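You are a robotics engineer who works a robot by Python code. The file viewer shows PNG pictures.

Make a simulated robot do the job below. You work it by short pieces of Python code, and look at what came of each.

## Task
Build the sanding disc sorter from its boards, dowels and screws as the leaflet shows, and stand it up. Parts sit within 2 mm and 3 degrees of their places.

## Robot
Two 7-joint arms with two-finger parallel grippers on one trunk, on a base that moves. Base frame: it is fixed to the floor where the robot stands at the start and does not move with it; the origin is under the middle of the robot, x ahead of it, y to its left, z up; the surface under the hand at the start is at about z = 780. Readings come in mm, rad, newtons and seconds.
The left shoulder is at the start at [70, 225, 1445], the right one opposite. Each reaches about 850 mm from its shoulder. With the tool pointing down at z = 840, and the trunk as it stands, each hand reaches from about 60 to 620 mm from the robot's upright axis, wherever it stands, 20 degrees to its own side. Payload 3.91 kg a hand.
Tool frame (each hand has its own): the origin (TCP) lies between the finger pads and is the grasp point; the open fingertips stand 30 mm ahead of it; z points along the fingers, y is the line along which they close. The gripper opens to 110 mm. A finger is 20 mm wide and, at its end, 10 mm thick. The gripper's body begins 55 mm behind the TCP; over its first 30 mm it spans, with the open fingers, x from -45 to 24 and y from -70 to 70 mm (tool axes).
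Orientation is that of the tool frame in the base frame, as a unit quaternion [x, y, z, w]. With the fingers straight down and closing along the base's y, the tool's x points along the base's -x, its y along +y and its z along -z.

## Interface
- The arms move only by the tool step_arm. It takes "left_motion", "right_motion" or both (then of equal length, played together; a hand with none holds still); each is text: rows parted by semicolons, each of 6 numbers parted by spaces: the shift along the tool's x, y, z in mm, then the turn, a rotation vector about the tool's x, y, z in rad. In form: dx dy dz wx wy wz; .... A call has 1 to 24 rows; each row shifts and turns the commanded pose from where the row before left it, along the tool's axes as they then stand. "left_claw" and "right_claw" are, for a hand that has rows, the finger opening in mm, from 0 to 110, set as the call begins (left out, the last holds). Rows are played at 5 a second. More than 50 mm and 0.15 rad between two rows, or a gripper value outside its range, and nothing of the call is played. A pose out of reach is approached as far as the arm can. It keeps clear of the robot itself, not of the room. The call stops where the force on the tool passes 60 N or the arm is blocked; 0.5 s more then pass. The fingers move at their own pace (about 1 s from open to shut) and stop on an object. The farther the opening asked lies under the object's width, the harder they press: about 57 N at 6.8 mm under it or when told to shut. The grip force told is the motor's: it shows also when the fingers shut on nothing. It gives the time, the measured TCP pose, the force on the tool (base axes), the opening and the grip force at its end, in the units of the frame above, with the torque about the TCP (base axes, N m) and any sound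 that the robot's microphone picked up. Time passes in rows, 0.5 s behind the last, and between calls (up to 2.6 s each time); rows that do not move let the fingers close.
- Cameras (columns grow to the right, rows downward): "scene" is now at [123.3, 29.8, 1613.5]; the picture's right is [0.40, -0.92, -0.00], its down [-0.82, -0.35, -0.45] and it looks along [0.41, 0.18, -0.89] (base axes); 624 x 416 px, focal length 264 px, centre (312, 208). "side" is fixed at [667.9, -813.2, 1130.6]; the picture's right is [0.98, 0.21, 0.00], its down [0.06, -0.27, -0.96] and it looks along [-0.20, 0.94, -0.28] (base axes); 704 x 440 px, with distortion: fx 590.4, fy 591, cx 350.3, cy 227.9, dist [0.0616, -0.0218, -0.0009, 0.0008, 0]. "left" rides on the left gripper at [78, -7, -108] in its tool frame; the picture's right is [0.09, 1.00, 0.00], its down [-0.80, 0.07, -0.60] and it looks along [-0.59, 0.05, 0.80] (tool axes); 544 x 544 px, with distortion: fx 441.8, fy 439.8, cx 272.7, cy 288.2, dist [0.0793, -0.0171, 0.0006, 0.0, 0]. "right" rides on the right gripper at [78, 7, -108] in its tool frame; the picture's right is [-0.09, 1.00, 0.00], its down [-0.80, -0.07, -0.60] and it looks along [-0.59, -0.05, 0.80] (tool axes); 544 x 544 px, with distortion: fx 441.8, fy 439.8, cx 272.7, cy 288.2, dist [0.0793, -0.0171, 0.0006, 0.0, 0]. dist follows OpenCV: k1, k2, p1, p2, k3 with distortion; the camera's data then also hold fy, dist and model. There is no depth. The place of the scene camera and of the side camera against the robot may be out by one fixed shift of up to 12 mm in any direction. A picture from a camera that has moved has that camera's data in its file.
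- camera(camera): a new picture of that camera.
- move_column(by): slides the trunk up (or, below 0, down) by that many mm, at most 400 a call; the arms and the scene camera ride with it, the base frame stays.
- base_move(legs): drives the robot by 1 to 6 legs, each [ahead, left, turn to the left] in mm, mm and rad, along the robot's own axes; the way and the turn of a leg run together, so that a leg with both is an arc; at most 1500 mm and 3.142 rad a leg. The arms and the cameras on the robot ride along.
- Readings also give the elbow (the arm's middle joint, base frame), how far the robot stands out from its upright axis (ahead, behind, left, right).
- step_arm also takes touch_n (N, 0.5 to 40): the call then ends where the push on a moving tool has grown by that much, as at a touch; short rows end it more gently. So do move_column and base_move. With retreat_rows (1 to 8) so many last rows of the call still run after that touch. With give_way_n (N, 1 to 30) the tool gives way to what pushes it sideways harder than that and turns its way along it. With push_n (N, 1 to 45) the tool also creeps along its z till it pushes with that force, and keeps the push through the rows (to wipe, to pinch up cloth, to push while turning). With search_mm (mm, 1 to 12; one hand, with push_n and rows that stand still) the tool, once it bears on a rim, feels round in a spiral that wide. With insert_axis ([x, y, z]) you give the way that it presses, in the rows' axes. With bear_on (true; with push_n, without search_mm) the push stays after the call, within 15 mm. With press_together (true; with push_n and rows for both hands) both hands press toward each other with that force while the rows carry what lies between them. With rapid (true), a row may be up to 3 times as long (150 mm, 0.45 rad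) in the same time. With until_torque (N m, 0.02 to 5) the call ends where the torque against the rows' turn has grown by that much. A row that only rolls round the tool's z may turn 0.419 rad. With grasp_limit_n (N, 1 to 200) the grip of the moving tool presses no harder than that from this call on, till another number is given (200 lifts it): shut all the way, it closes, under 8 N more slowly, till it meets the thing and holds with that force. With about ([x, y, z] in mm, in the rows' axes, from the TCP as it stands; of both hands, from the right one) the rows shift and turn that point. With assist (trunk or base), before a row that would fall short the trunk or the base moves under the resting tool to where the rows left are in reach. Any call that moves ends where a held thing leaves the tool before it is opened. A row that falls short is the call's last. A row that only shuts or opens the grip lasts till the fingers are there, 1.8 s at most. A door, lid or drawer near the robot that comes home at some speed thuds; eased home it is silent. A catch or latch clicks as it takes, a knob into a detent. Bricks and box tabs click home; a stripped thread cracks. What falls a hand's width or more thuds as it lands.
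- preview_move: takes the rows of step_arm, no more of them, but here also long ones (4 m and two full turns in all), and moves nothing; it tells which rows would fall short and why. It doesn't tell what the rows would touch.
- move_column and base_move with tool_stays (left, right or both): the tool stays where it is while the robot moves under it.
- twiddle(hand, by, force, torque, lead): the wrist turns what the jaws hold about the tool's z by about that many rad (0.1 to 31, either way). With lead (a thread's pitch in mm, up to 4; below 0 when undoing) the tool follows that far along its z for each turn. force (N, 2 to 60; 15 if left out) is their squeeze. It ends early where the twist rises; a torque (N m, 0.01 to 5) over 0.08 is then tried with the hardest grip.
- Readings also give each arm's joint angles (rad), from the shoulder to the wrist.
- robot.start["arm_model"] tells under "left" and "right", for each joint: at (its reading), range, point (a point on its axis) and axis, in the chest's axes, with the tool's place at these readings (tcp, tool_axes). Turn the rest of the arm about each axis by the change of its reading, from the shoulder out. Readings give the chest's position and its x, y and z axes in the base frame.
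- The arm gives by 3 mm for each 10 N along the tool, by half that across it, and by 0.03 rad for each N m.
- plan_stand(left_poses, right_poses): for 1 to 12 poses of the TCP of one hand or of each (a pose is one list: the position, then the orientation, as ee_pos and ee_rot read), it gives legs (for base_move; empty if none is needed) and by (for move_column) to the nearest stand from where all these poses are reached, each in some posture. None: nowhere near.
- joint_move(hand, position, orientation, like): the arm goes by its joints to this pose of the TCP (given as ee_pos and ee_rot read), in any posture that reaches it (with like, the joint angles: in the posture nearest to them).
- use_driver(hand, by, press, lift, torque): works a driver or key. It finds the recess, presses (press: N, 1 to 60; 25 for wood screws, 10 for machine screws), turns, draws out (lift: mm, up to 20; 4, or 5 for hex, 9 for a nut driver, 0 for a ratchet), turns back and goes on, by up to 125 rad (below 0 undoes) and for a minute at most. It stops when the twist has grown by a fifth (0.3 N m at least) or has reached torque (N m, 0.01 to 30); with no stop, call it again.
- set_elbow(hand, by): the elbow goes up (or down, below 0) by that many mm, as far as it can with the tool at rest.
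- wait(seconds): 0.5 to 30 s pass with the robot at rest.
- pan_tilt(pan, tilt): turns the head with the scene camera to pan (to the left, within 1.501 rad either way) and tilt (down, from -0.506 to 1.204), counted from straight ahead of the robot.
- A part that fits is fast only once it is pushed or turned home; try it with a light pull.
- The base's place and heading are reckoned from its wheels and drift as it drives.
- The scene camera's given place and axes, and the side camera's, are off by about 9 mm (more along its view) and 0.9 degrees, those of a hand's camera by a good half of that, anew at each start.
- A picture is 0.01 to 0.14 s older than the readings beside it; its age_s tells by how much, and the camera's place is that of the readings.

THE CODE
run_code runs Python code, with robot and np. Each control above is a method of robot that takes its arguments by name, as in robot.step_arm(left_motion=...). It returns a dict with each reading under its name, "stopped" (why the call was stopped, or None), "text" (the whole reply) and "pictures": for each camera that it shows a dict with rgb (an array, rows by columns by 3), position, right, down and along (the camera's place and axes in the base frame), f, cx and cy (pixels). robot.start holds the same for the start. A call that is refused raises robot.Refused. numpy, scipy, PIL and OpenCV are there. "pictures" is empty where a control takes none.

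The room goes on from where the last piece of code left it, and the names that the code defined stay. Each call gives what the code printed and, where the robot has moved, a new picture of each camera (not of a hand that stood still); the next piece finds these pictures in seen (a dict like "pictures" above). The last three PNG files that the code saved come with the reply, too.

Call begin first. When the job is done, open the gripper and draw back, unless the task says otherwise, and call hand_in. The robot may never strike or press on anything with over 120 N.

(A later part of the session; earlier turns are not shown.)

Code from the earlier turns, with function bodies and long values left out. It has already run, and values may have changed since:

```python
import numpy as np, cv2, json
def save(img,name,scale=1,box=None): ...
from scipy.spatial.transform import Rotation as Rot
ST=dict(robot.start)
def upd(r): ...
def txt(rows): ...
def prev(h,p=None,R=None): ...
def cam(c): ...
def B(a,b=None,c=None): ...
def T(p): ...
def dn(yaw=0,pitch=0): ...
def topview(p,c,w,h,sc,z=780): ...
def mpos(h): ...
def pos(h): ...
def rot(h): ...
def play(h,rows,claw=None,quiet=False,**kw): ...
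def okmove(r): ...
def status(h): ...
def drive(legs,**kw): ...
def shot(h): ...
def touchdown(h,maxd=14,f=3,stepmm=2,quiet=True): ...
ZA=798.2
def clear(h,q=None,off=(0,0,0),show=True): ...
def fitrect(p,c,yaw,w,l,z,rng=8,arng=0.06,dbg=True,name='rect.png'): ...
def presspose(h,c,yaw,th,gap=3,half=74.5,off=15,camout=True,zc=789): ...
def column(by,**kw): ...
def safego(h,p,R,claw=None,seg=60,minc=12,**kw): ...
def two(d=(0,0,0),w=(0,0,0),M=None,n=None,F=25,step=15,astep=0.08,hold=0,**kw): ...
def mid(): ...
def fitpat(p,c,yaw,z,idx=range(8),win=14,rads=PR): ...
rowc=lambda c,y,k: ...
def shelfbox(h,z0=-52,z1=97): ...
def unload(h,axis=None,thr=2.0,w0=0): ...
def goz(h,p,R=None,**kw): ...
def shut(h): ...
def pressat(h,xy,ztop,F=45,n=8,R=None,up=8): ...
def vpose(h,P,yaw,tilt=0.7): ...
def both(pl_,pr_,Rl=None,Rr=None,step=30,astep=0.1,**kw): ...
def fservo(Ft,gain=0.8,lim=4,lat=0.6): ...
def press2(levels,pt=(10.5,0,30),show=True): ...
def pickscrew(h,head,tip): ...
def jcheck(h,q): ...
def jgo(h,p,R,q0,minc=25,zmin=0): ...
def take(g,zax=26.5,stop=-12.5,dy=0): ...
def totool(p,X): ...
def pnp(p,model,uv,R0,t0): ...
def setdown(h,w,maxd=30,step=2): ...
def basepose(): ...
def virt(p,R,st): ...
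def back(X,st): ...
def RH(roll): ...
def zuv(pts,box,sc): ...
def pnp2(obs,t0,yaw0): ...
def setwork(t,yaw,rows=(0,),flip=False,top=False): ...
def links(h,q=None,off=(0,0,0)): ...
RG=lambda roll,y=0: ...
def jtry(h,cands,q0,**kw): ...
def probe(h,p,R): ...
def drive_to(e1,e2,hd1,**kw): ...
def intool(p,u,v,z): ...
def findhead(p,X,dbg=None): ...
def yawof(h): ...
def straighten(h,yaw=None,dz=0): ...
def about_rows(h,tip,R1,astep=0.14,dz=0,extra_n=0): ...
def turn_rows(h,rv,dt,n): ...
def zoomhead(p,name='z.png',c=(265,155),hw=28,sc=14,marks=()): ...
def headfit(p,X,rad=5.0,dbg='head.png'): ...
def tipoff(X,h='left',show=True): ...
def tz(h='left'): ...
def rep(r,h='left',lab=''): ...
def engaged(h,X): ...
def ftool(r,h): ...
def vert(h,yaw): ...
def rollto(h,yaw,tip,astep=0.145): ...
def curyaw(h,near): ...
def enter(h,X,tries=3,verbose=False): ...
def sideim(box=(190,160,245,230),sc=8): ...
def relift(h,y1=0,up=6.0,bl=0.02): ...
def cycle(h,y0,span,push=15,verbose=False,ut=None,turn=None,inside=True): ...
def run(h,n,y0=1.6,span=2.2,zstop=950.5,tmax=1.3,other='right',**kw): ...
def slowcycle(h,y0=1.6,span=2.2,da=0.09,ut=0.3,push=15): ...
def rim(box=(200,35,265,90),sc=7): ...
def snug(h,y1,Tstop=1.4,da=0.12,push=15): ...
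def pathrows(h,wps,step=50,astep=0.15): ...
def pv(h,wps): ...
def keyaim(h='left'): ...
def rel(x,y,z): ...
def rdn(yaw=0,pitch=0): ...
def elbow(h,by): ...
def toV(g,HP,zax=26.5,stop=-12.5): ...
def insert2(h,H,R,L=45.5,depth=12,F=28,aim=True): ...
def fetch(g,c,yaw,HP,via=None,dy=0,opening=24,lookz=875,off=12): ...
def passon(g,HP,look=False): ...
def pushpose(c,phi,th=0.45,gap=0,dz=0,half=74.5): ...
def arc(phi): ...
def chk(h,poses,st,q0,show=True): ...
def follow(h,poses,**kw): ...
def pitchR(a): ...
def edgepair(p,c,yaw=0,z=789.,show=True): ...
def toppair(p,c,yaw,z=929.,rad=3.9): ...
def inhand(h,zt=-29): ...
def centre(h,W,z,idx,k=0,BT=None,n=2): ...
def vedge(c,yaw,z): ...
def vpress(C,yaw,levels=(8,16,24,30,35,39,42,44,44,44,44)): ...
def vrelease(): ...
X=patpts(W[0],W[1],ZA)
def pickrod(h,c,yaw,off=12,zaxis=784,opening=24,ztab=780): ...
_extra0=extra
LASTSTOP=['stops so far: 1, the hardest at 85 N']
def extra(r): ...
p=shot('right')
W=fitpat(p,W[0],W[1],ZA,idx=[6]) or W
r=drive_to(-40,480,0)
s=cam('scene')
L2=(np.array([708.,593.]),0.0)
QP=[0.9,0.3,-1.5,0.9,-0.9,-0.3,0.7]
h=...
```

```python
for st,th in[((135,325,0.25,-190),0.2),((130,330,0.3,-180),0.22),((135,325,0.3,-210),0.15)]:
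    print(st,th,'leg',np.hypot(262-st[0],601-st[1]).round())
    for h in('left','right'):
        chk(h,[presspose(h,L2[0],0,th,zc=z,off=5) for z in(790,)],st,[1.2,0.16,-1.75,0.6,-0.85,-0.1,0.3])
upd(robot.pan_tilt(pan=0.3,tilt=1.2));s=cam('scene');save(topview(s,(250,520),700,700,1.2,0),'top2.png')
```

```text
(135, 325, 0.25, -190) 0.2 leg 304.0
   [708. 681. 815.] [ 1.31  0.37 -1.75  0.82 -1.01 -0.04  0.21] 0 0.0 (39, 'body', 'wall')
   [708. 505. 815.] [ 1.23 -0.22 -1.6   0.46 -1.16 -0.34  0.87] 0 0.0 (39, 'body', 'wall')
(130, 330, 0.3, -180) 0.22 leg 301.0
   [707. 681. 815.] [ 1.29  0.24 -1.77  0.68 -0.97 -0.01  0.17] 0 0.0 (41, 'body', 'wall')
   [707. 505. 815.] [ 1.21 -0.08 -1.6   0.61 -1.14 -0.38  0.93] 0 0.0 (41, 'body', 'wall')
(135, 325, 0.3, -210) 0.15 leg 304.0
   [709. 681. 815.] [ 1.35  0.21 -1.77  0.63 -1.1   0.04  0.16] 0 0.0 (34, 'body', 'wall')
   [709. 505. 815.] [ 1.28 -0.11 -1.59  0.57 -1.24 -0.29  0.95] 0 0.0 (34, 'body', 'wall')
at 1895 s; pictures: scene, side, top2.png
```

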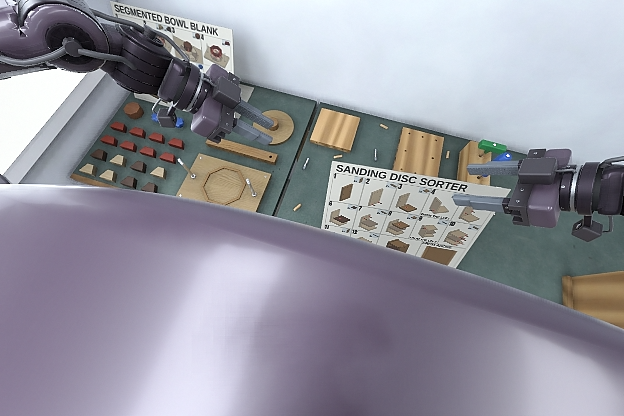

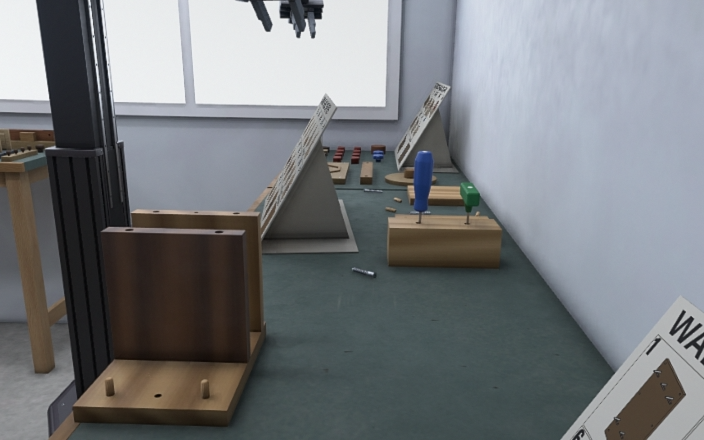

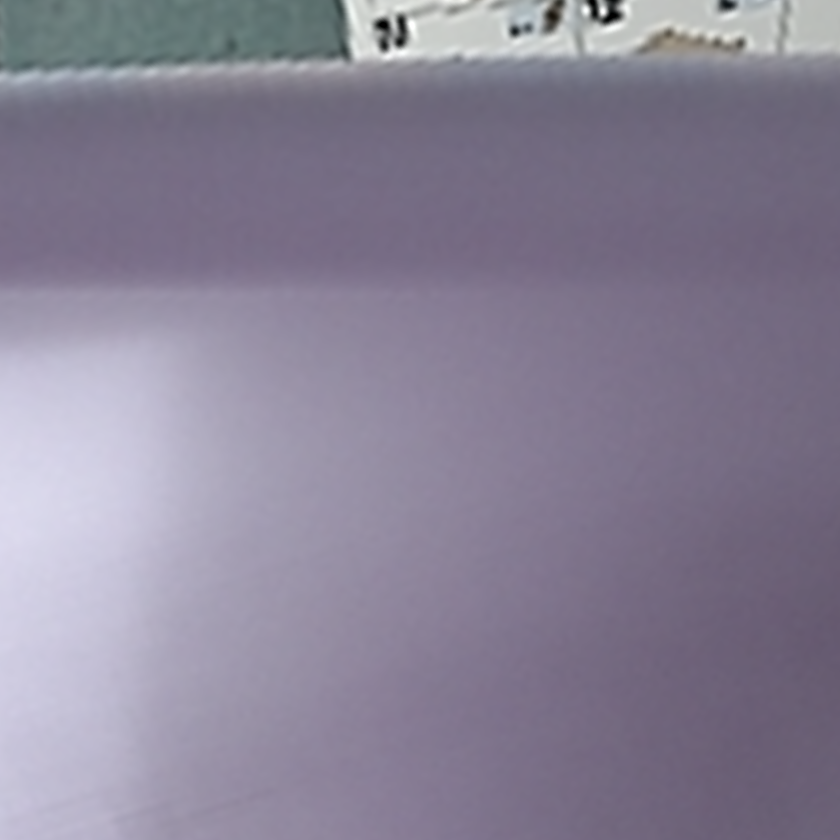

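```python
upd(robot.pan_tilt(pan=0.0,tilt=0.9))
r=drive_to(-45,330,0);r=drive([[0,0,0.3]]);r=drive_to(128,330,0.3)
status('left');status('right')
Rl=presspose('left',L2[0],0,0.5)[1];Rr=presspose('right',L2[0],0,0.5)[1]
print(prev('left',B(640,700,1130),Rl),prev('right',B(640,440,1130),Rr))
assert safego('left',B(640,700,1130),Rl,claw=70);assert safego('right',B(640,440,1130),Rr,claw=70)
status('left');status('right');clear('left');clear('right')
```

```text
base [-44.26 334.51] hd 0.007 []
base [-39.51 336.26] hd 0.303 []
base [119.39 329.77] hd 0.301 []
left T [ 431.78  633.89 1200.2 ] q [1.066, 1.597, -1.286, 2.258, -0.73, 0.346, 1.004] elb [  46.  857. 1442.] F [ 0.6 -0.5  0.2] M [-0.   -0.01 -0.06] gap 25.7 0.0
right T [ 552.59  251.35 1198.4 ] q [1.367, 1.588, -1.574, 2.246, -0.752, 0.358, 0.991] elb [ 360. -145. 1441.] F [ 0.1 -0.1  0.7] M [ 0.02 -0.02 -0.04] gap 59.7 0.1
every row is in reach every row is in reach
left T [ 640.07  700.03 1130.1 ] q [1.293, 0.853, -1.442, 1.607, -1.009, -0.37, 0.295] elb [ 251.  826. 1392.] F [ 0.1 -0.2  0. ] M [-0.03 -0.    0.  ] gap 69.5 0.1
right T [ 640.36  439.65 1130.27] q [1.641, 0.25, -1.894, 1.655, -1.326, -0.456, 1.716] elb [ 552.  170. 1459.] F [-0.9 -1.2  0.3] M [ 0.03 -0.02  0.01] gap 69.5 0.0
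left clear [(117, 'finger', 'wall'), (136, 'body', 'wall'), (175, 'neck', 'wall')]
right clear [(117, 'finger', 'wall'), (135, 'body', 'wall'), (154, 'body', 'leaf')]
at 1913 s; pictures: scene, right, left, side
```

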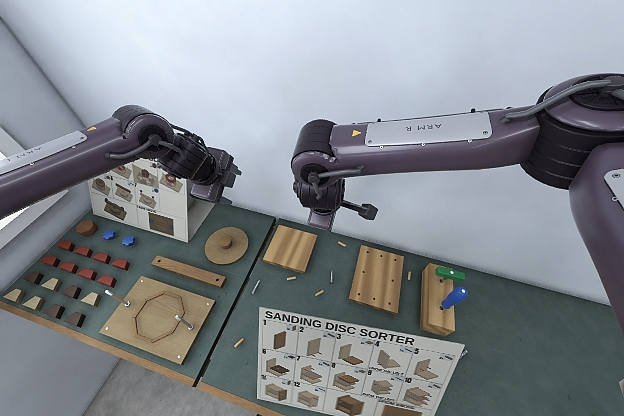

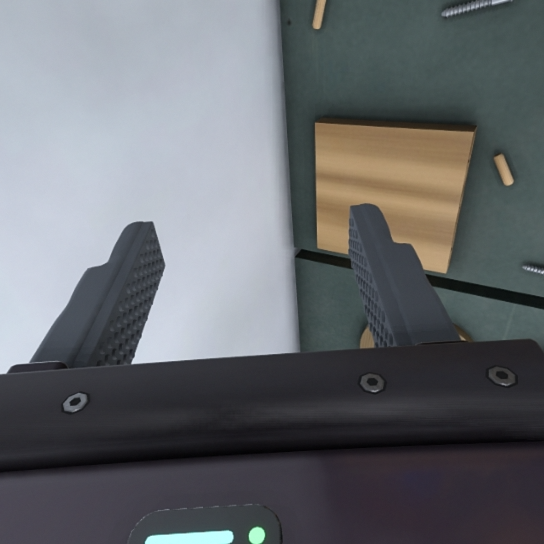

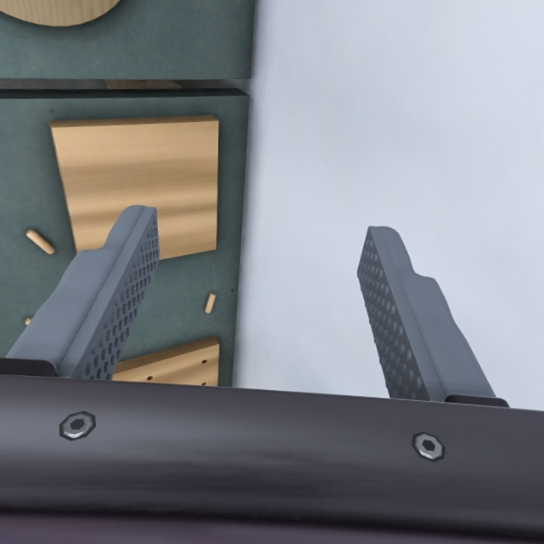

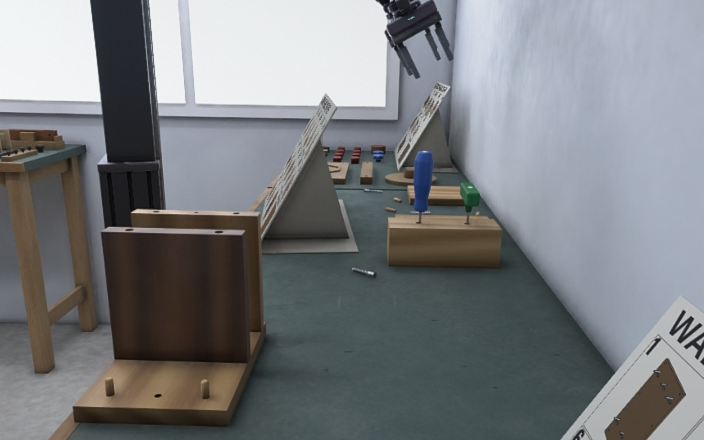

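```python
for h in('left','right'): print(clear(h,off=(0,0,-180),show=False))
r=column(-180);clear('left');clear('right')
Rl=presspose('left',L2[0],0,0.22)[1];Rr=presspose('right',L2[0],0,0.22)[1]
r=both(B(690,690,950),B(690,490,950),Rl,Rr,left_claw=100,right_claw=100);status('left');status('right');clear('left');clear('right')
pl_=shot('left');pr_=shot('right')
a=fitrect(pl_,L2[0],0,149,149,798,rng=14,arng=0.05,name='rect.png');b=fitrect(pr_,L2[0],0,149,149,798,rng=14,arng=0.05,name='rect2.png');print(a,b)
```

```text
(117, 'finger', 'wall')
(87, 'wrist', 'leaf')
left clear [(118, 'finger', 'wall'), (123, 'finger', 'table'), (137, 'body', 'wall')]
right clear [(86, 'wrist', 'leaf'), (93, 'neck', 'leaf'), (112, 'body', 'leaf')]
left T [691.09 688.92 949.1 ] q [1.426, 0.449, -1.478, 1.016, -1.306, -0.18, 0.225] elb [ 349.  751. 1222.] F [-0.3  0.6 -0.2] M [-0.   -0.01 -0.01] gap 99.5 0.1
right T [686.89 486.79 950.7 ] q [1.644, 0.075, -1.888, 1.15, -1.274, -0.031, 1.391] elb [ 541.  218. 1278.] F [-0.6  0.4 -0.1] M [-0.01  0.    0.03] gap 100.6 0.1
left clear [(53, 'finger', 'wall'), (61, 'body', 'wall'), (99, 'neck', 'wall')]
right clear [(57, 'finger', 'wall'), (66, 'body', 'wall'), (104, 'neck', 'wall')]
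(array([692.64, 578.05]), np.float64(-0.0053166085660111585)) (array([691.92, 581.33]), np.float64(-0.006447694257669834))
at 1917 s; pictures: scene, right, left, side, rect.png, rect2.png
```

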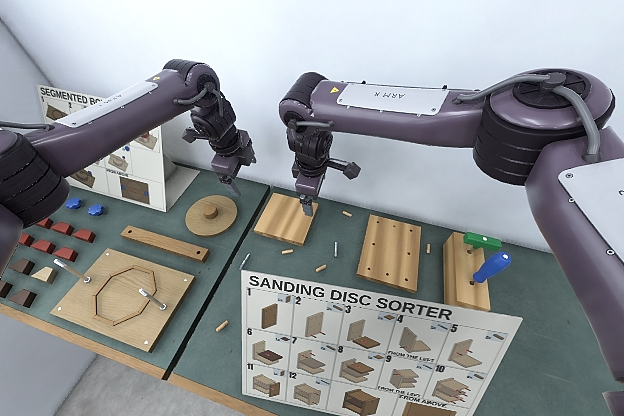

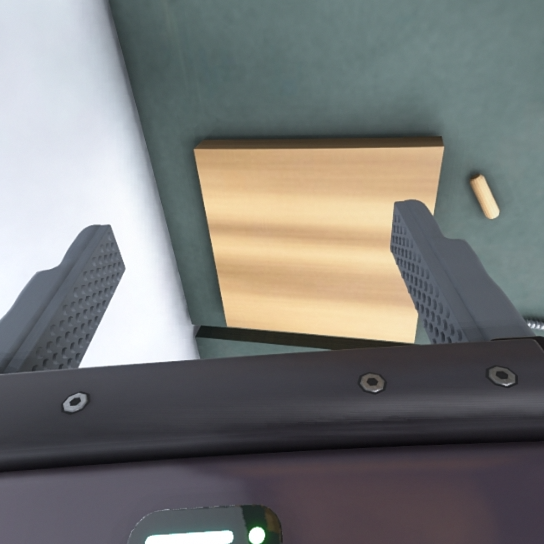

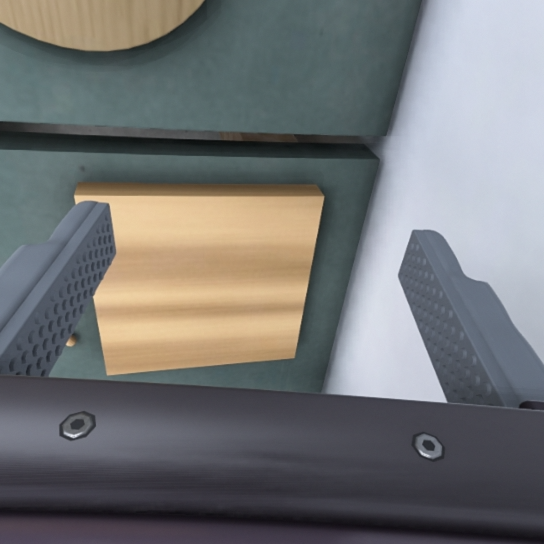

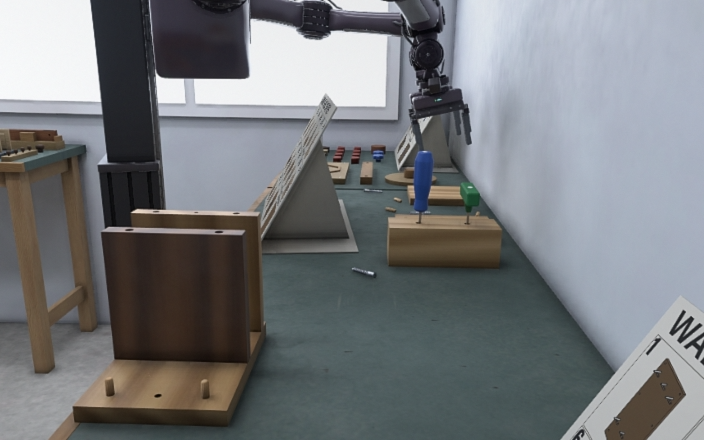

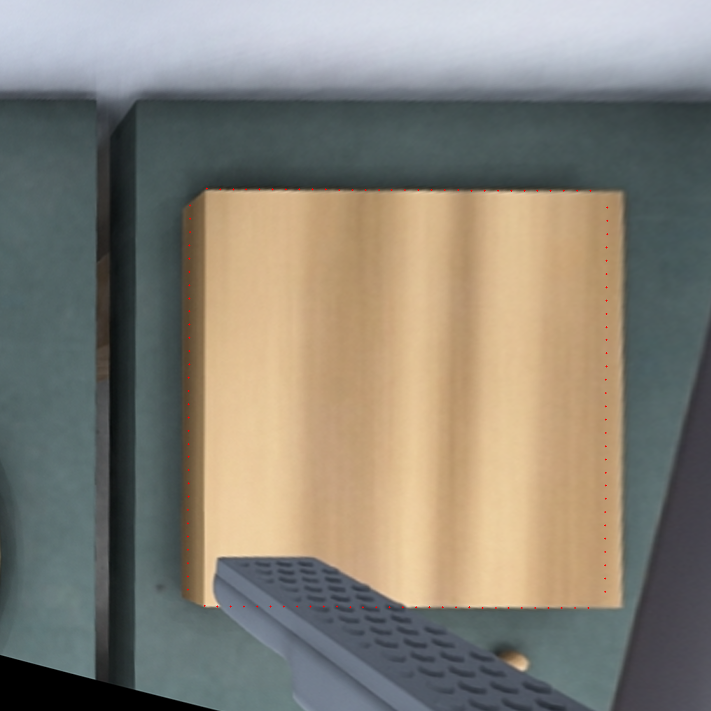

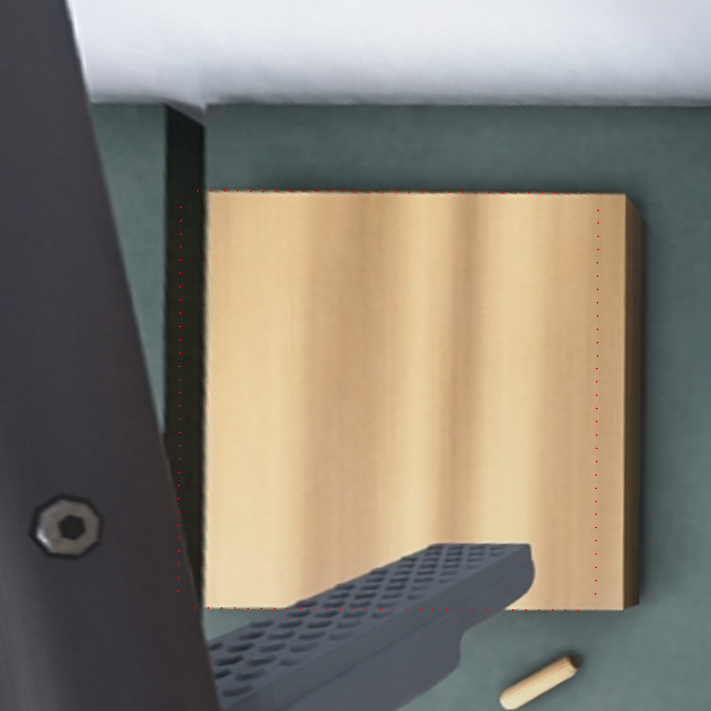

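```python
a=fitrect(pl_,(692,571),0,149,149,798,rng=4,arng=0.02,name='rect.png');b=fitrect(pr_,(692,571),0,149,149,798,rng=4,arng=0.02,name='rect2.png');print(a,b)
L2=((a[0]+b[0])/2,(a[1]+b[1])/2);TH2=0.22
def pp(gap,zc): return [presspose(h,L2[0],L2[1],TH2,gap=gap,off=5,zc=zc) for h in('left','right')]
(pl,Rl),(pr,Rr)=pp(7,850)
r=both(pl,pr,Rl,Rr,left_claw=18,right_claw=18);assert okmove(r)
(pl,Rl),(pr,Rr)=pp(7,812)
r=both(pl,pr,Rl,Rr,step=12);assert okmove(r)
r=both(pl,pr,Rl,Rr,step=12)
status('left');status('right');clear('left');clear('right')
```

```text
(array([692.63, 572.3 ]), np.float64(-0.003972370200744163)) (array([691.87, 571.7 ]), np.float64(-0.00634138363987782))
left T [692.37 663.62 836.94] q [1.248, 0.328, -1.55, 0.84, -1.075, -0.211, 0.133] elb [ 359.  721. 1178.] F [-0.5 -0.2 -0.7] M [ 0.01 -0.02  0.  ] gap 18.3 0.1
right T [691.61 480.26 836.81] q [1.422, 0.017, -1.99, 0.951, -1.073, -0.099, 1.293] elb [ 533.  237. 1215.] F [0.4 0.6 0. ] M [ 0.03  0.02 -0.03] gap 17.9 0.0
left clear [(24, 'finger', 'table'), (31, 'finger', 'table'), (59, 'body', 'wall')]
right clear [(23, 'finger', 'table'), (30, 'finger', 'table'), (60, 'body', 'wall')]
at 1921 s; pictures: scene, right, left, side, rect.png, rect2.png
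```

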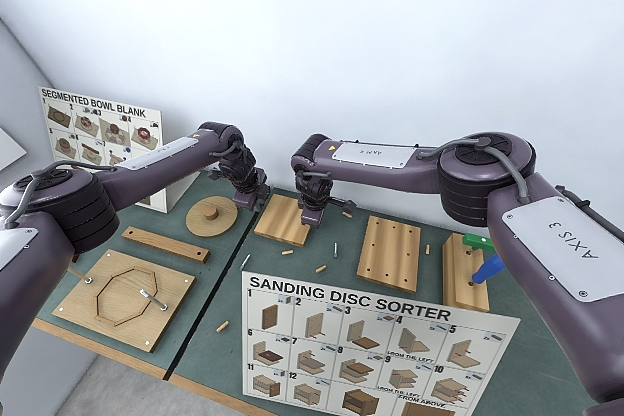

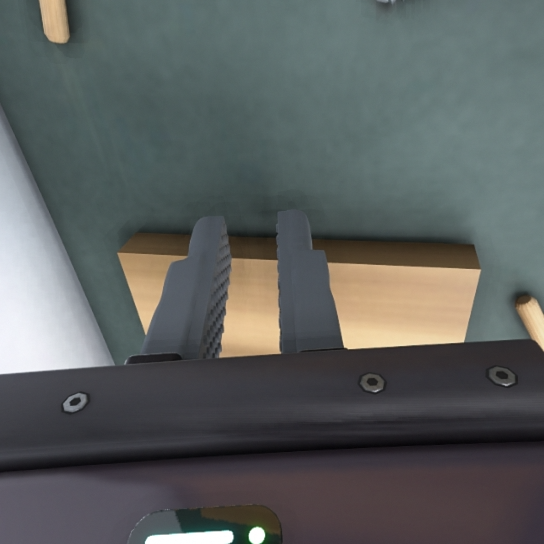

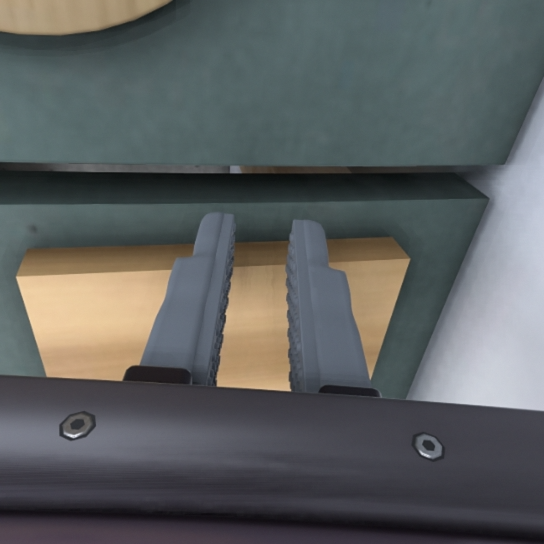

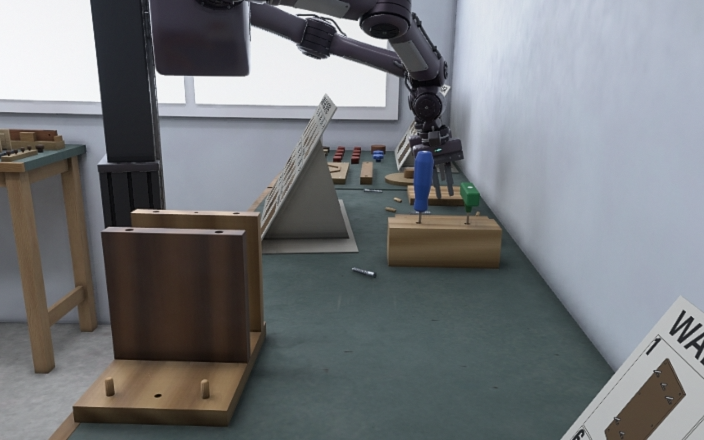

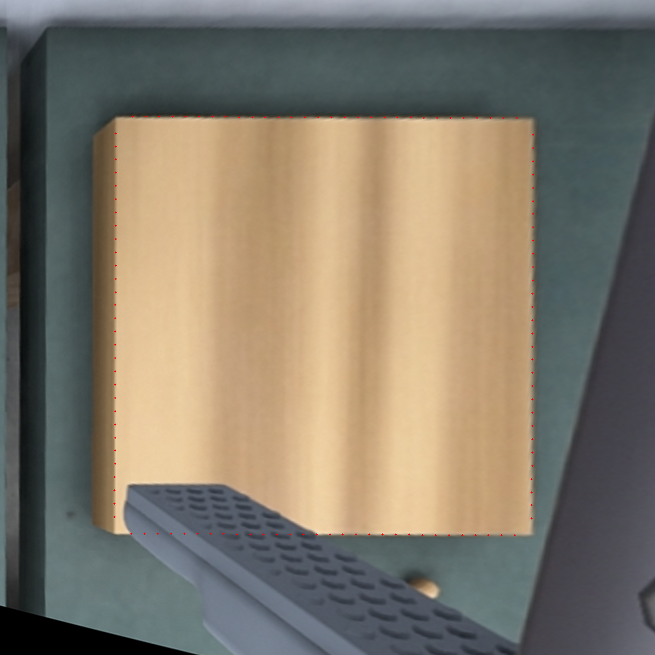

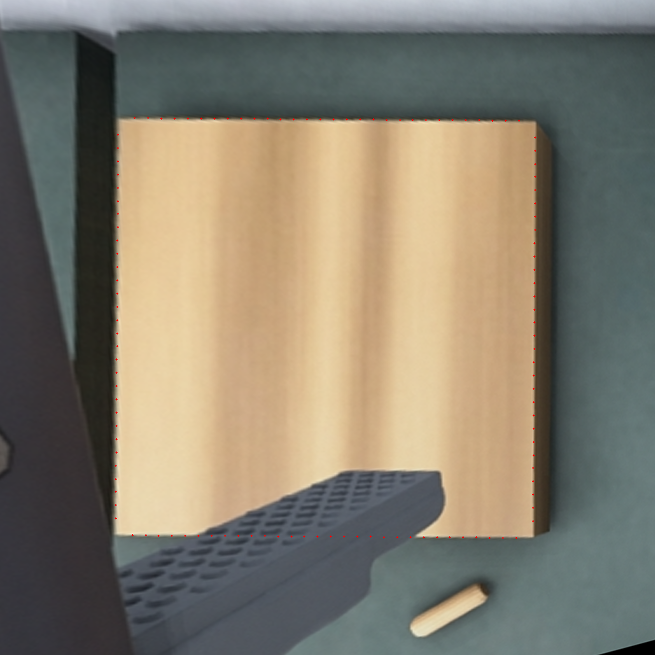

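```python
(pl,Rl),(pr,Rr)=pp(5,794)
r=both(pl,pr,Rl,Rr,step=6,touch_n=5);assert okmove(r)
for h in('left','right'):
    r=touchdown(h,9,3,1.0);print(h,T(mpos(h)));r=play(h,[np.r_[rot(h).T@[0,0,1.3],0,0,0]])
ax=pos('left')-pos('right');ax[2]=0;ax/=np.linalg.norm(ax)
r=both(pos('left')-ax*4.5,pos('right')+ax*4.5,step=2)
r=two(n=1,F=25,hold=6)
r=two((0,0,30),M=mid(),F=25,step=6,hold=1)
```

```text
left [692.19 661.69 813.8 ]
right [692.38 481.41 813.1 ]
L [690.67 657.48 815.  ] [ 1.8 24.1  2.3] R [694.32 488.8  814.5 ] [ -3.5 -27.1   8. ] sep 168.7
L [691.91 657.58 844.  ] [ 0.4 25.3 -1.2] R [693.66 488.5  841.2 ] [ -0.4 -25.4  -1.6] sep 169.1
at 1932 s; pictures: scene, right, left, side
```

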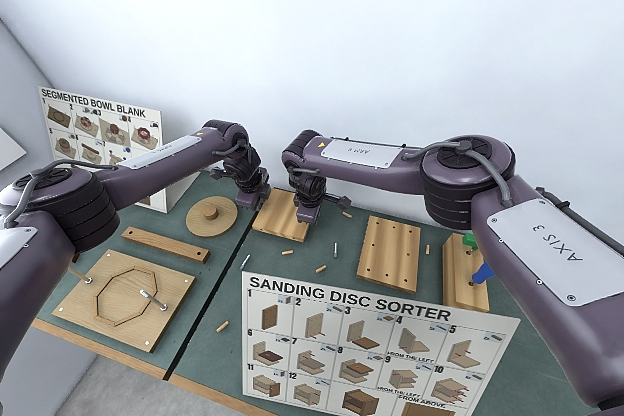

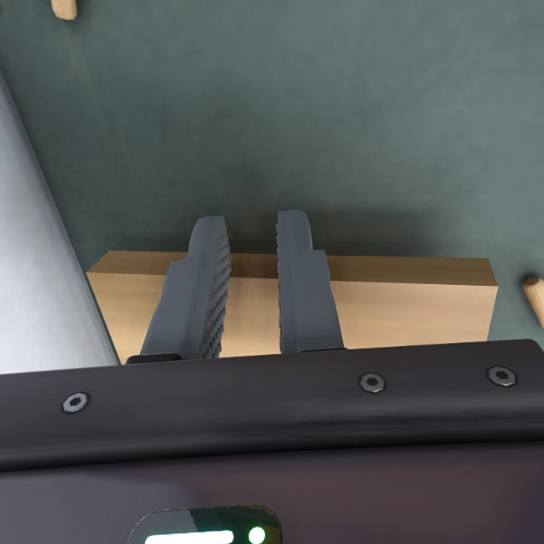

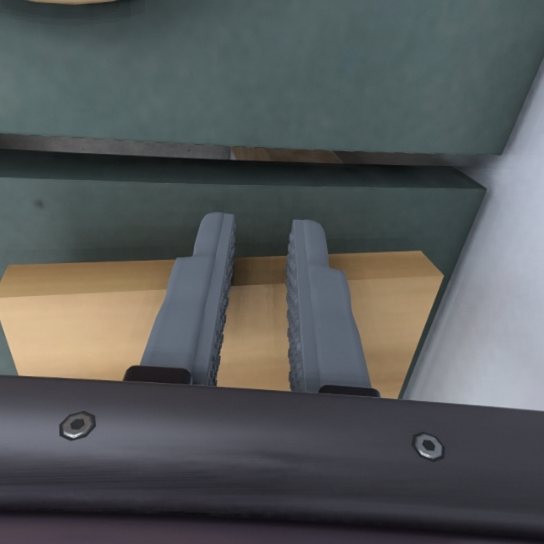

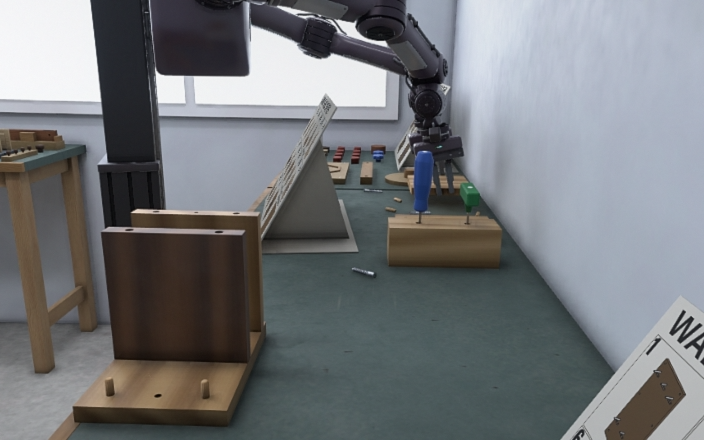

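```python
r=two(B(-30,0,50),M=mid(),F=25,step=12);assert okmove(r)
r=column(180);print([T(ST[h+'_contact_force']).round(1) for h in('left','right')])
r=two(B(-10,0,60),B(0,-0.35,0),M=mid(),F=25,step=12);assert okmove(r)
status('left');status('right')
tg=rel(530,0,0);d=tg-mid();d[2]=35
r=two(d,[0,0,0.3],M=mid(),F=25,step=15);assert okmove(r)
status('left');status('right');print(T(mid()));clear('left');clear('right')
```

```text
L [660.82 657.79 895.6 ] [-0.5 24.4 -1.5] R [662.27 489.37 891.6 ] [ -0.2 -25.   -2. ] sep 168.5
['right hand out of reach, approached as far as the arm can: row 1']
[array([ 1.2, 25.6, -0.5]), array([ -0.7, -26.3,  -2.7])]
L [ 644.33  658.61 1128.4 ] [-0.5 25.5 -0.4] R [ 644.73  489.35 1125.7 ] [  0.6 -25.   -1.4] sep 169.3
left T [ 644.33  658.61 1128.4 ] q [1.241, 0.798, -1.412, 1.691, -0.99, -0.543, 0.386] elb [ 267.  821. 1376.] F [-0.5 25.5 -0.4] M [ 0.53 -0.01 -0.01] gap 18.4 0.0
right T [ 644.73  489.35 1125.7 ] q [1.618, 0.04, -1.904, 1.438, -1.372, -0.468, 1.747] elb [ 539.  233. 1451.] F [  0.6 -25.   -1.4] M [-0.51  0.01  0.  ] gap 18.1 0.6
L [ 591.41  561.18 1165.1 ] [-6.4 16.7 -2.2] R [ 640.21  398.25 1158.6 ] [  6.5 -17.1  -0.9] sep 170.2
left T [ 591.41  561.18 1165.1 ] q [1.328, 0.541, -1.422, 1.871, -1.503, -0.74, 1.267] elb [ 329.  771. 1381.] F [-6.4 16.7 -2.2] M [0.51 0.25 0.05] gap 18.5 0.9
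right T [ 640.21  398.25 1158.6 ] q [1.731, 0.494, -1.922, 1.934, -1.204, -0.545, 1.436] elb [ 548.   94. 1478.] F [  6.5 -17.1  -0.9] M [-0.24 -0.1  -0.26] gap 18.1 0.3
[ 628.96  483.75 1140.39]
left clear [(157, 'body', 'leaf'), (185, 'body', 'wall'), (188, 'finger', 'wall')]
right clear [(138, 'finger', 'wall'), (144, 'body', 'wall'), (164, 'body', 'leaf')]
at 1939 s; pictures: scene, right, left, side
```

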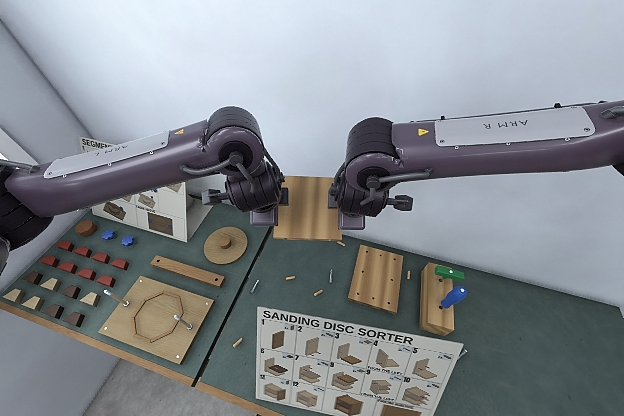

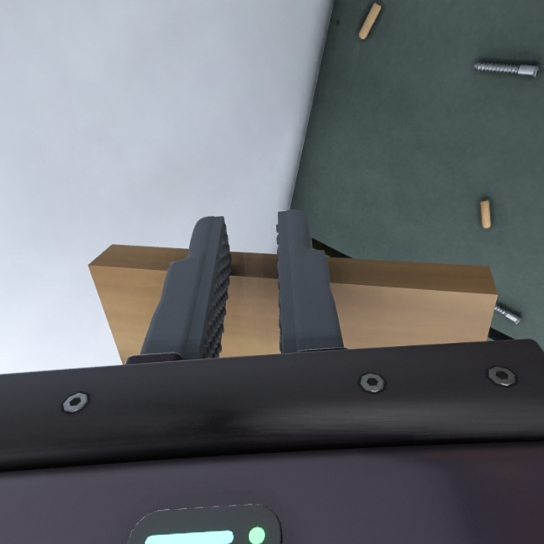

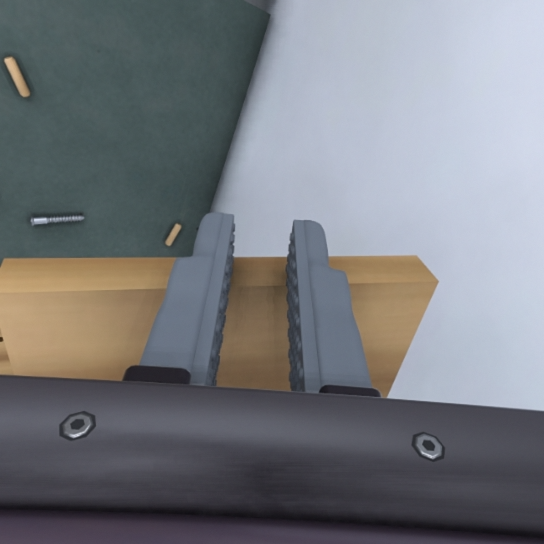

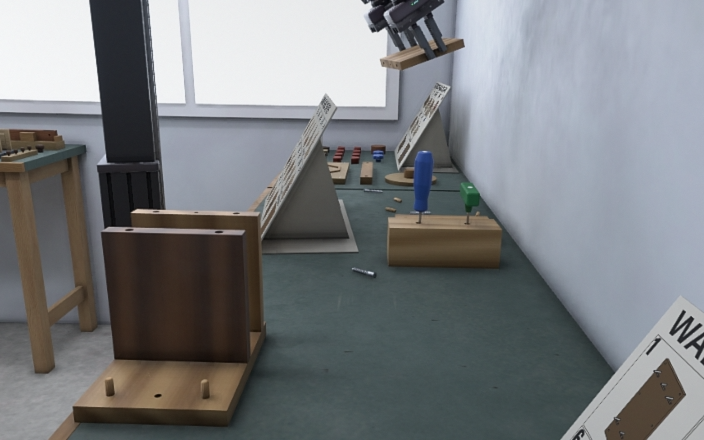

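```python
def pax():
    ax=pos('left')-pos('right');ax[2]=0;return ax/np.linalg.norm(ax)
r=two((0,0,0),-pax()*0.3,M=mid(),F=25,hold=3);assert okmove(r)
status('left');status('right')
r=drive([[-300,0,0]]);print([T(ST[h+'_contact_force']).round(1) for h in('left','right')],T(mid()))
r=drive([[-130,0,-0.3]]);print([T(ST[h+'_contact_force']).round(1) for h in('left','right')],T(mid()))
```

```text
L [ 586.16  561.35 1159.3 ] [-8.5 23.3 -2.9] R [ 636.21  400.44 1152.6 ] [  7.9 -24.1  -0.9] sep 168.6
left T [ 586.16  561.35 1159.3 ] q [1.293, 0.583, -1.569, 2.004, -1.33, -1.129, 1.288] elb [ 317.  776. 1371.] F [-8.5 23.3 -2.9] M [0.59 0.26 0.19] gap 18.5 1.1
right T [ 636.21  400.44 1152.6 ] q [1.676, 0.452, -2.018, 2.018, -1.173, -0.965, 1.562] elb [ 553.  110. 1463.] F [  7.9 -24.1  -0.9] M [-0.36 -0.14 -0.34] gap 18.1 0.2
base [-164.01  239.39] hd 0.305 []
[array([-8.9, 24.7, -2.3]), array([  8. , -23.9,  -1.6])] [ 345.38  400.09 1140.36]
base [-287.78  221.17] hd 0.011 []
[array([-0.5, 25.8, -2.3]), array([  0.7, -26. ,  -1.3])] [ 243.5   224.46 1140.95]
at 1946 s; pictures: scene, right, left, side
```

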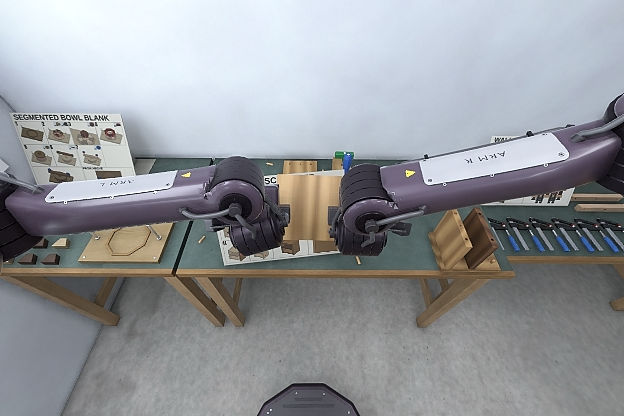

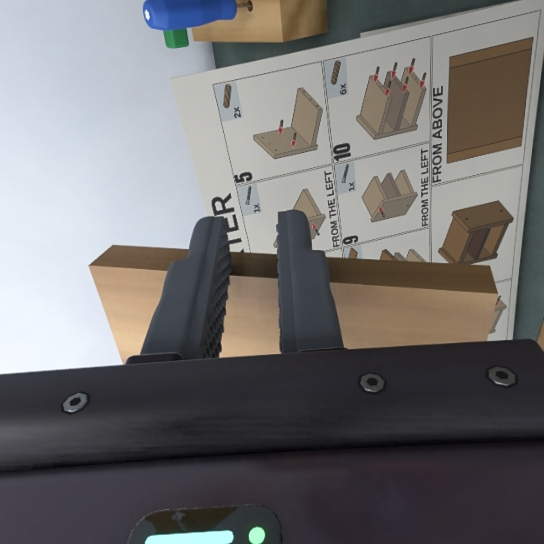

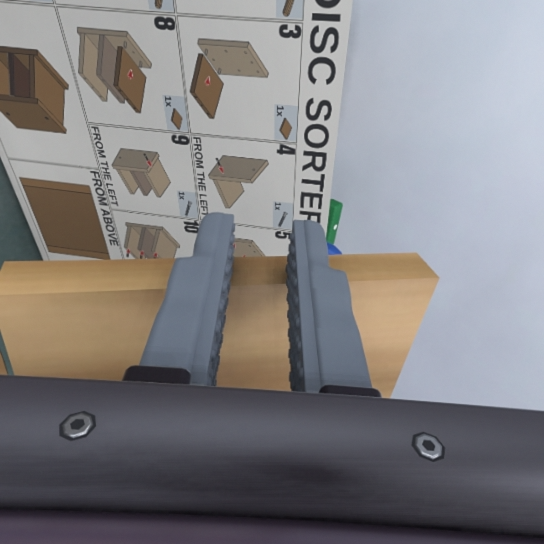

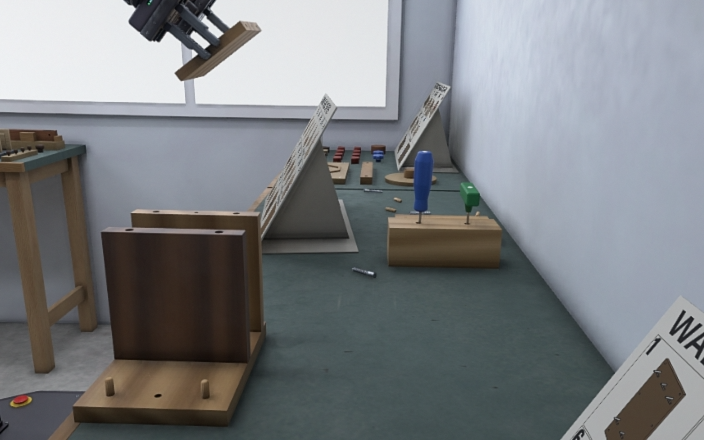

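```python
r=drive([[0,0,-0.011]]) if abs(basepose()[1])>0.02 else None
r=drive([[20,-290,0]]);print([T(ST[h+'_contact_force']).round(1) for h in('left','right')],T(mid()))
s=cam('scene');save(topview(s,(350,-130),700,400,1.5,780),'top2.png')
c,hd=basepose()
for dz in(-60,-120):
    for h in('left','right'):
        print(dz,h);chk(h,[presspose(h,(262,c[1]),0,th,gap=0,off=0,zc=z) for th,z in((1.2,1000),(1.79,950),(1.79,860))],(c[0],c[1],hd,dz),ST[h+'_joint angles'])
```

```text
base [-264.31  -67.71] hd 0.011 []
[array([-0.3, 25.1, -1.9]), array([  0.6, -25. ,  -1.8])] [ 268.63  -61.95 1139.83]
-60 left
   [ 238.   17. 1009.] [ 1.58  0.14 -2.46  1.83 -0.81 -1.4   1.69] 0 0.0 (175, 'finger', 'leaf')
   [237.  17. 944.] [ 1.03 -0.08 -2.57  1.08 -1.04 -1.97  2.09] 0 0.0 (147, 'finger', 'leaf')
   [237.  17. 854.] [ 0.79 -0.19 -2.57  0.73 -1.15 -1.85  2.23] 41 0.13 (135, 'finger', 'leaf')
-60 right
   [ 238. -153. 1009.] [ 1.57  0.15 -2.46  1.84 -0.89 -1.4   1.77] 0 0.0 (73, 'finger', 'work')
   [ 237. -153.  944.] [ 1.04 -0.05 -2.57  1.12 -0.99 -1.98  2.05] 0 0.0 (63, 'finger', 'work')
   [ 237. -153.  854.] [ 0.79 -0.17 -2.57  0.72 -1.17 -1.86  2.26] 38 0.12 (57, 'finger', 'work')
-120 left
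   [ 238.   17. 1009.] [ 1.63  0.3  -2.28  1.98 -0.96 -1.41  1.63] 0 0.0 (175, 'finger', 'leaf')
   [237.  17. 944.] [ 1.26  0.01 -2.57  1.45 -0.76 -2.01  1.78] 0 0.0 (147, 'finger', 'leaf')
   [237.  17. 854.] [ 0.83 -0.19 -2.57  0.72 -1.4  -1.94  2.47] 6 0.01 (116, 'finger', 'leaf')
-120 right
   [ 238. -153. 1009.] [ 1.63  0.32 -2.28  1.99 -1.04 -1.41  1.7 ] 0 0.0 (73, 'finger', 'work')
   [ 237. -153.  944.] [ 1.27  0.04 -2.57  1.47 -0.75 -2.01  1.77] 1 0.01 (64, 'finger', 'work')
   [ 237. -153.  854.] [ 0.83 -0.16 -2.57  0.72 -1.38 -1.94  2.46] 2 0.0 (63, 'body', 'work')
at 1949 s; pictures: scene, right, left, side, top2.png
```

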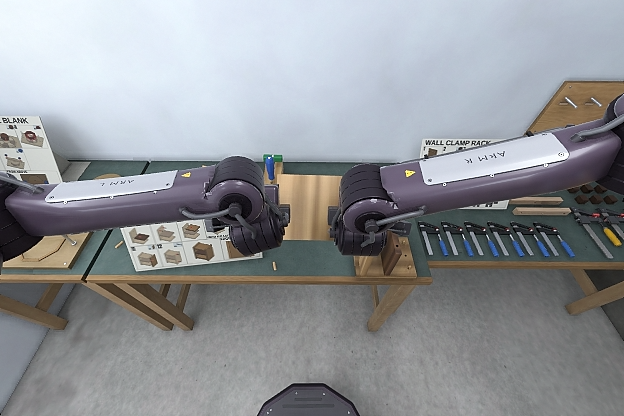

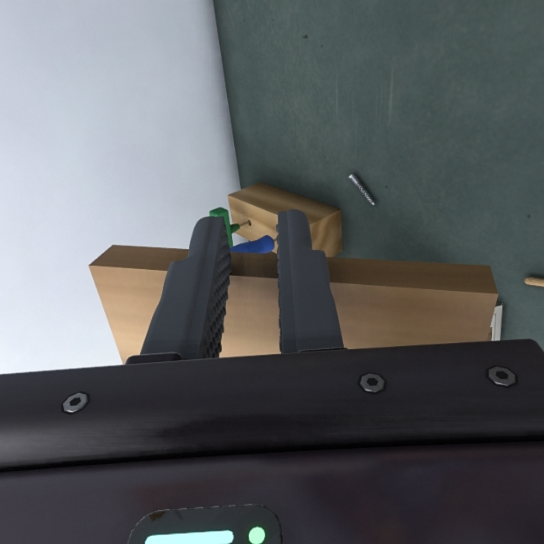

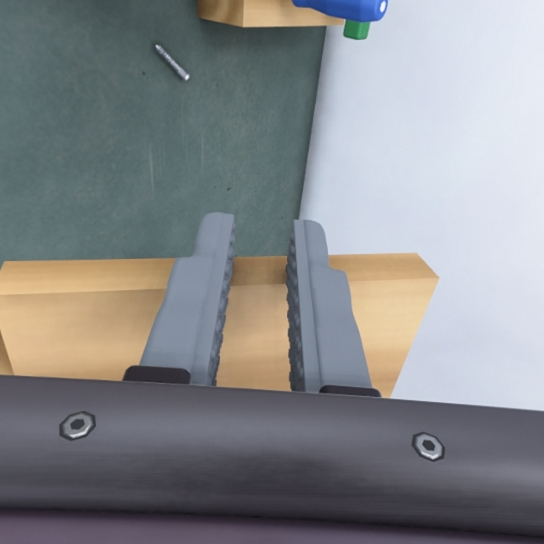

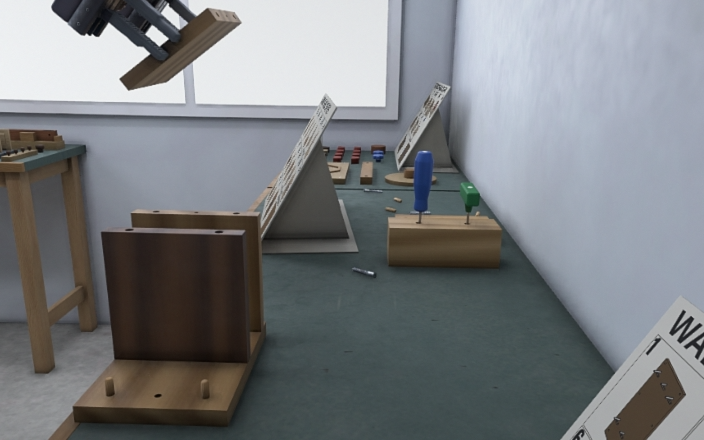

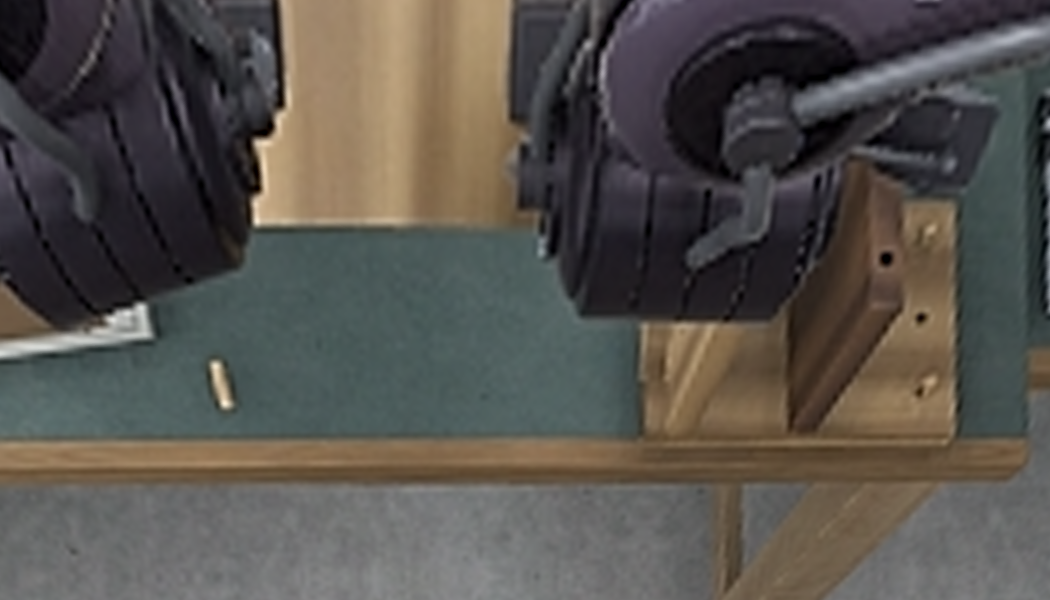

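```python
def twopath(h,steps):
    """poses of one hand for steps of (shift, turn) about the middle"""
    p_,R_,M=pos(h),rot(h),mid();out=[]
    for d,w in steps:
        Q=Rot.from_rotvec(np.array(w,float)).as_matrix();p_=M+d+Q@(p_-M);R_=Q@R_;M=M+d;out.append((p_,R_))
    return out
ax=pax();print(T(ax),np.arccos(-rot('left')[2,2]),np.arccos(-rot('right')[2,2]))
for fw,dz in((150,-100),(200,-150),(120,-150)):
    steps=[(B(fw/3,0,-10),-ax*0)]*3+[(B(0,0,(-250-dz)/6),-ax*0.92/6)]*6
    a={h+'_motion':txt(pathrows(h,twopath(h,steps))) for h in('left','right')}
    print(fw,dz,robot.preview_move(**a)['text'][:400])
    chk('right',twopath('right',steps)[2::2],(*basepose()[0],basepose()[1],0),ST['right_joint angles'])
```

```text
[-0.01  1.    0.  ] 0.8618751177686869 0.8752049507536184
150 -100 left hand would fall short: row 9 (row 9: joint 3, 4 at its end (1 is at the shoulder); short by 19.0 mm and 0.087 rad; the last pose is in reach with the trunk moved by -100.0 mm; with assist the robot looks for a place from which the rows are in reach)
right hand would fall short: row 9 (row 9: joint 3, 4 at its end (1 is at the shoulder); short by 23.0 mm and 0.105 rad; the last pose is in reac
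   [ 400. -146. 1124.] [ 1.68  0.31 -2.18  1.46 -0.66 -0.65  1.1 ] 0 0.0 (161, 'finger', 'work')
   [ 396. -146. 1067.] [ 1.57  0.15 -2.49  1.38 -0.27 -0.99  1.16] 0 0.0 (106, 'body', 'work')
   [ 395. -146. 1010.] [ 1.16  0.09 -2.57  0.96  0.56 -1.15  0.54] 0 0.0 (46, 'cam', 'work')
   [ 396. -146.  953.] [ 0.64 -0.15 -2.57  0.03  0.67 -0.93  0.59] 20 0.12 (-15, 'cam', 'work')
200 -150 left hand would fall short: row 9 (row 9: joint 3 at its end (1 is at the shoulder); short by 11.0 mm and 0.07 rad; the last pose is in reach with the trunk moved by -100.0 mm; with assist the robot looks for a place from which the rows are in reach)
right hand would fall short: row 9 (row 9: joint 3, 4 at its end (1 is at the shoulder); short by 14.0 mm and 0.105 rad; the last pose is in reach wi
   [ 450. -146. 1124.] [ 1.64  0.23 -2.19  1.23 -0.6  -0.52  1.02] 0 0.0 (173, 'finger', 'work')
   [ 446. -146. 1084.] [ 1.55  0.15 -2.44  1.21 -0.24 -0.85  1.05] 0 0.0 (120, 'body', 'work')
   [ 445. -146. 1043.] [ 1.27  0.06 -2.57  0.91  0.29 -1.07  0.78] 0 0.0 (75, 'body', 'work')
   [ 446. -146. 1003.] [ 0.77 -0.15 -2.57  0.06  0.58 -0.9   0.65] 16 0.08 (24, 'cam', 'work')
120 -150 every row is in reach
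   [ 370. -146. 1124.] [ 1.69  0.35 -2.17  1.58 -0.7  -0.72  1.16] 0 0.0 (160, 'finger', 'work')
   [ 366. -146. 1084.] [ 1.64  0.18 -2.48  1.54 -0.36 -1.07  1.23] 0 0.0 (119, 'body', 'work')
   [ 365. -146. 1043.] [ 1.24  0.17 -2.57  1.19  0.81 -1.24  0.27] 0 0.0 (74, 'body', 'work')
   [ 366. -146. 1003.] [ 0.71 -0.08 -2.57  0.25  1.02 -1.06  0.28] 0 0.0 (4, 'cam', 'work')
at 1949 s; pictures: scene, side
```

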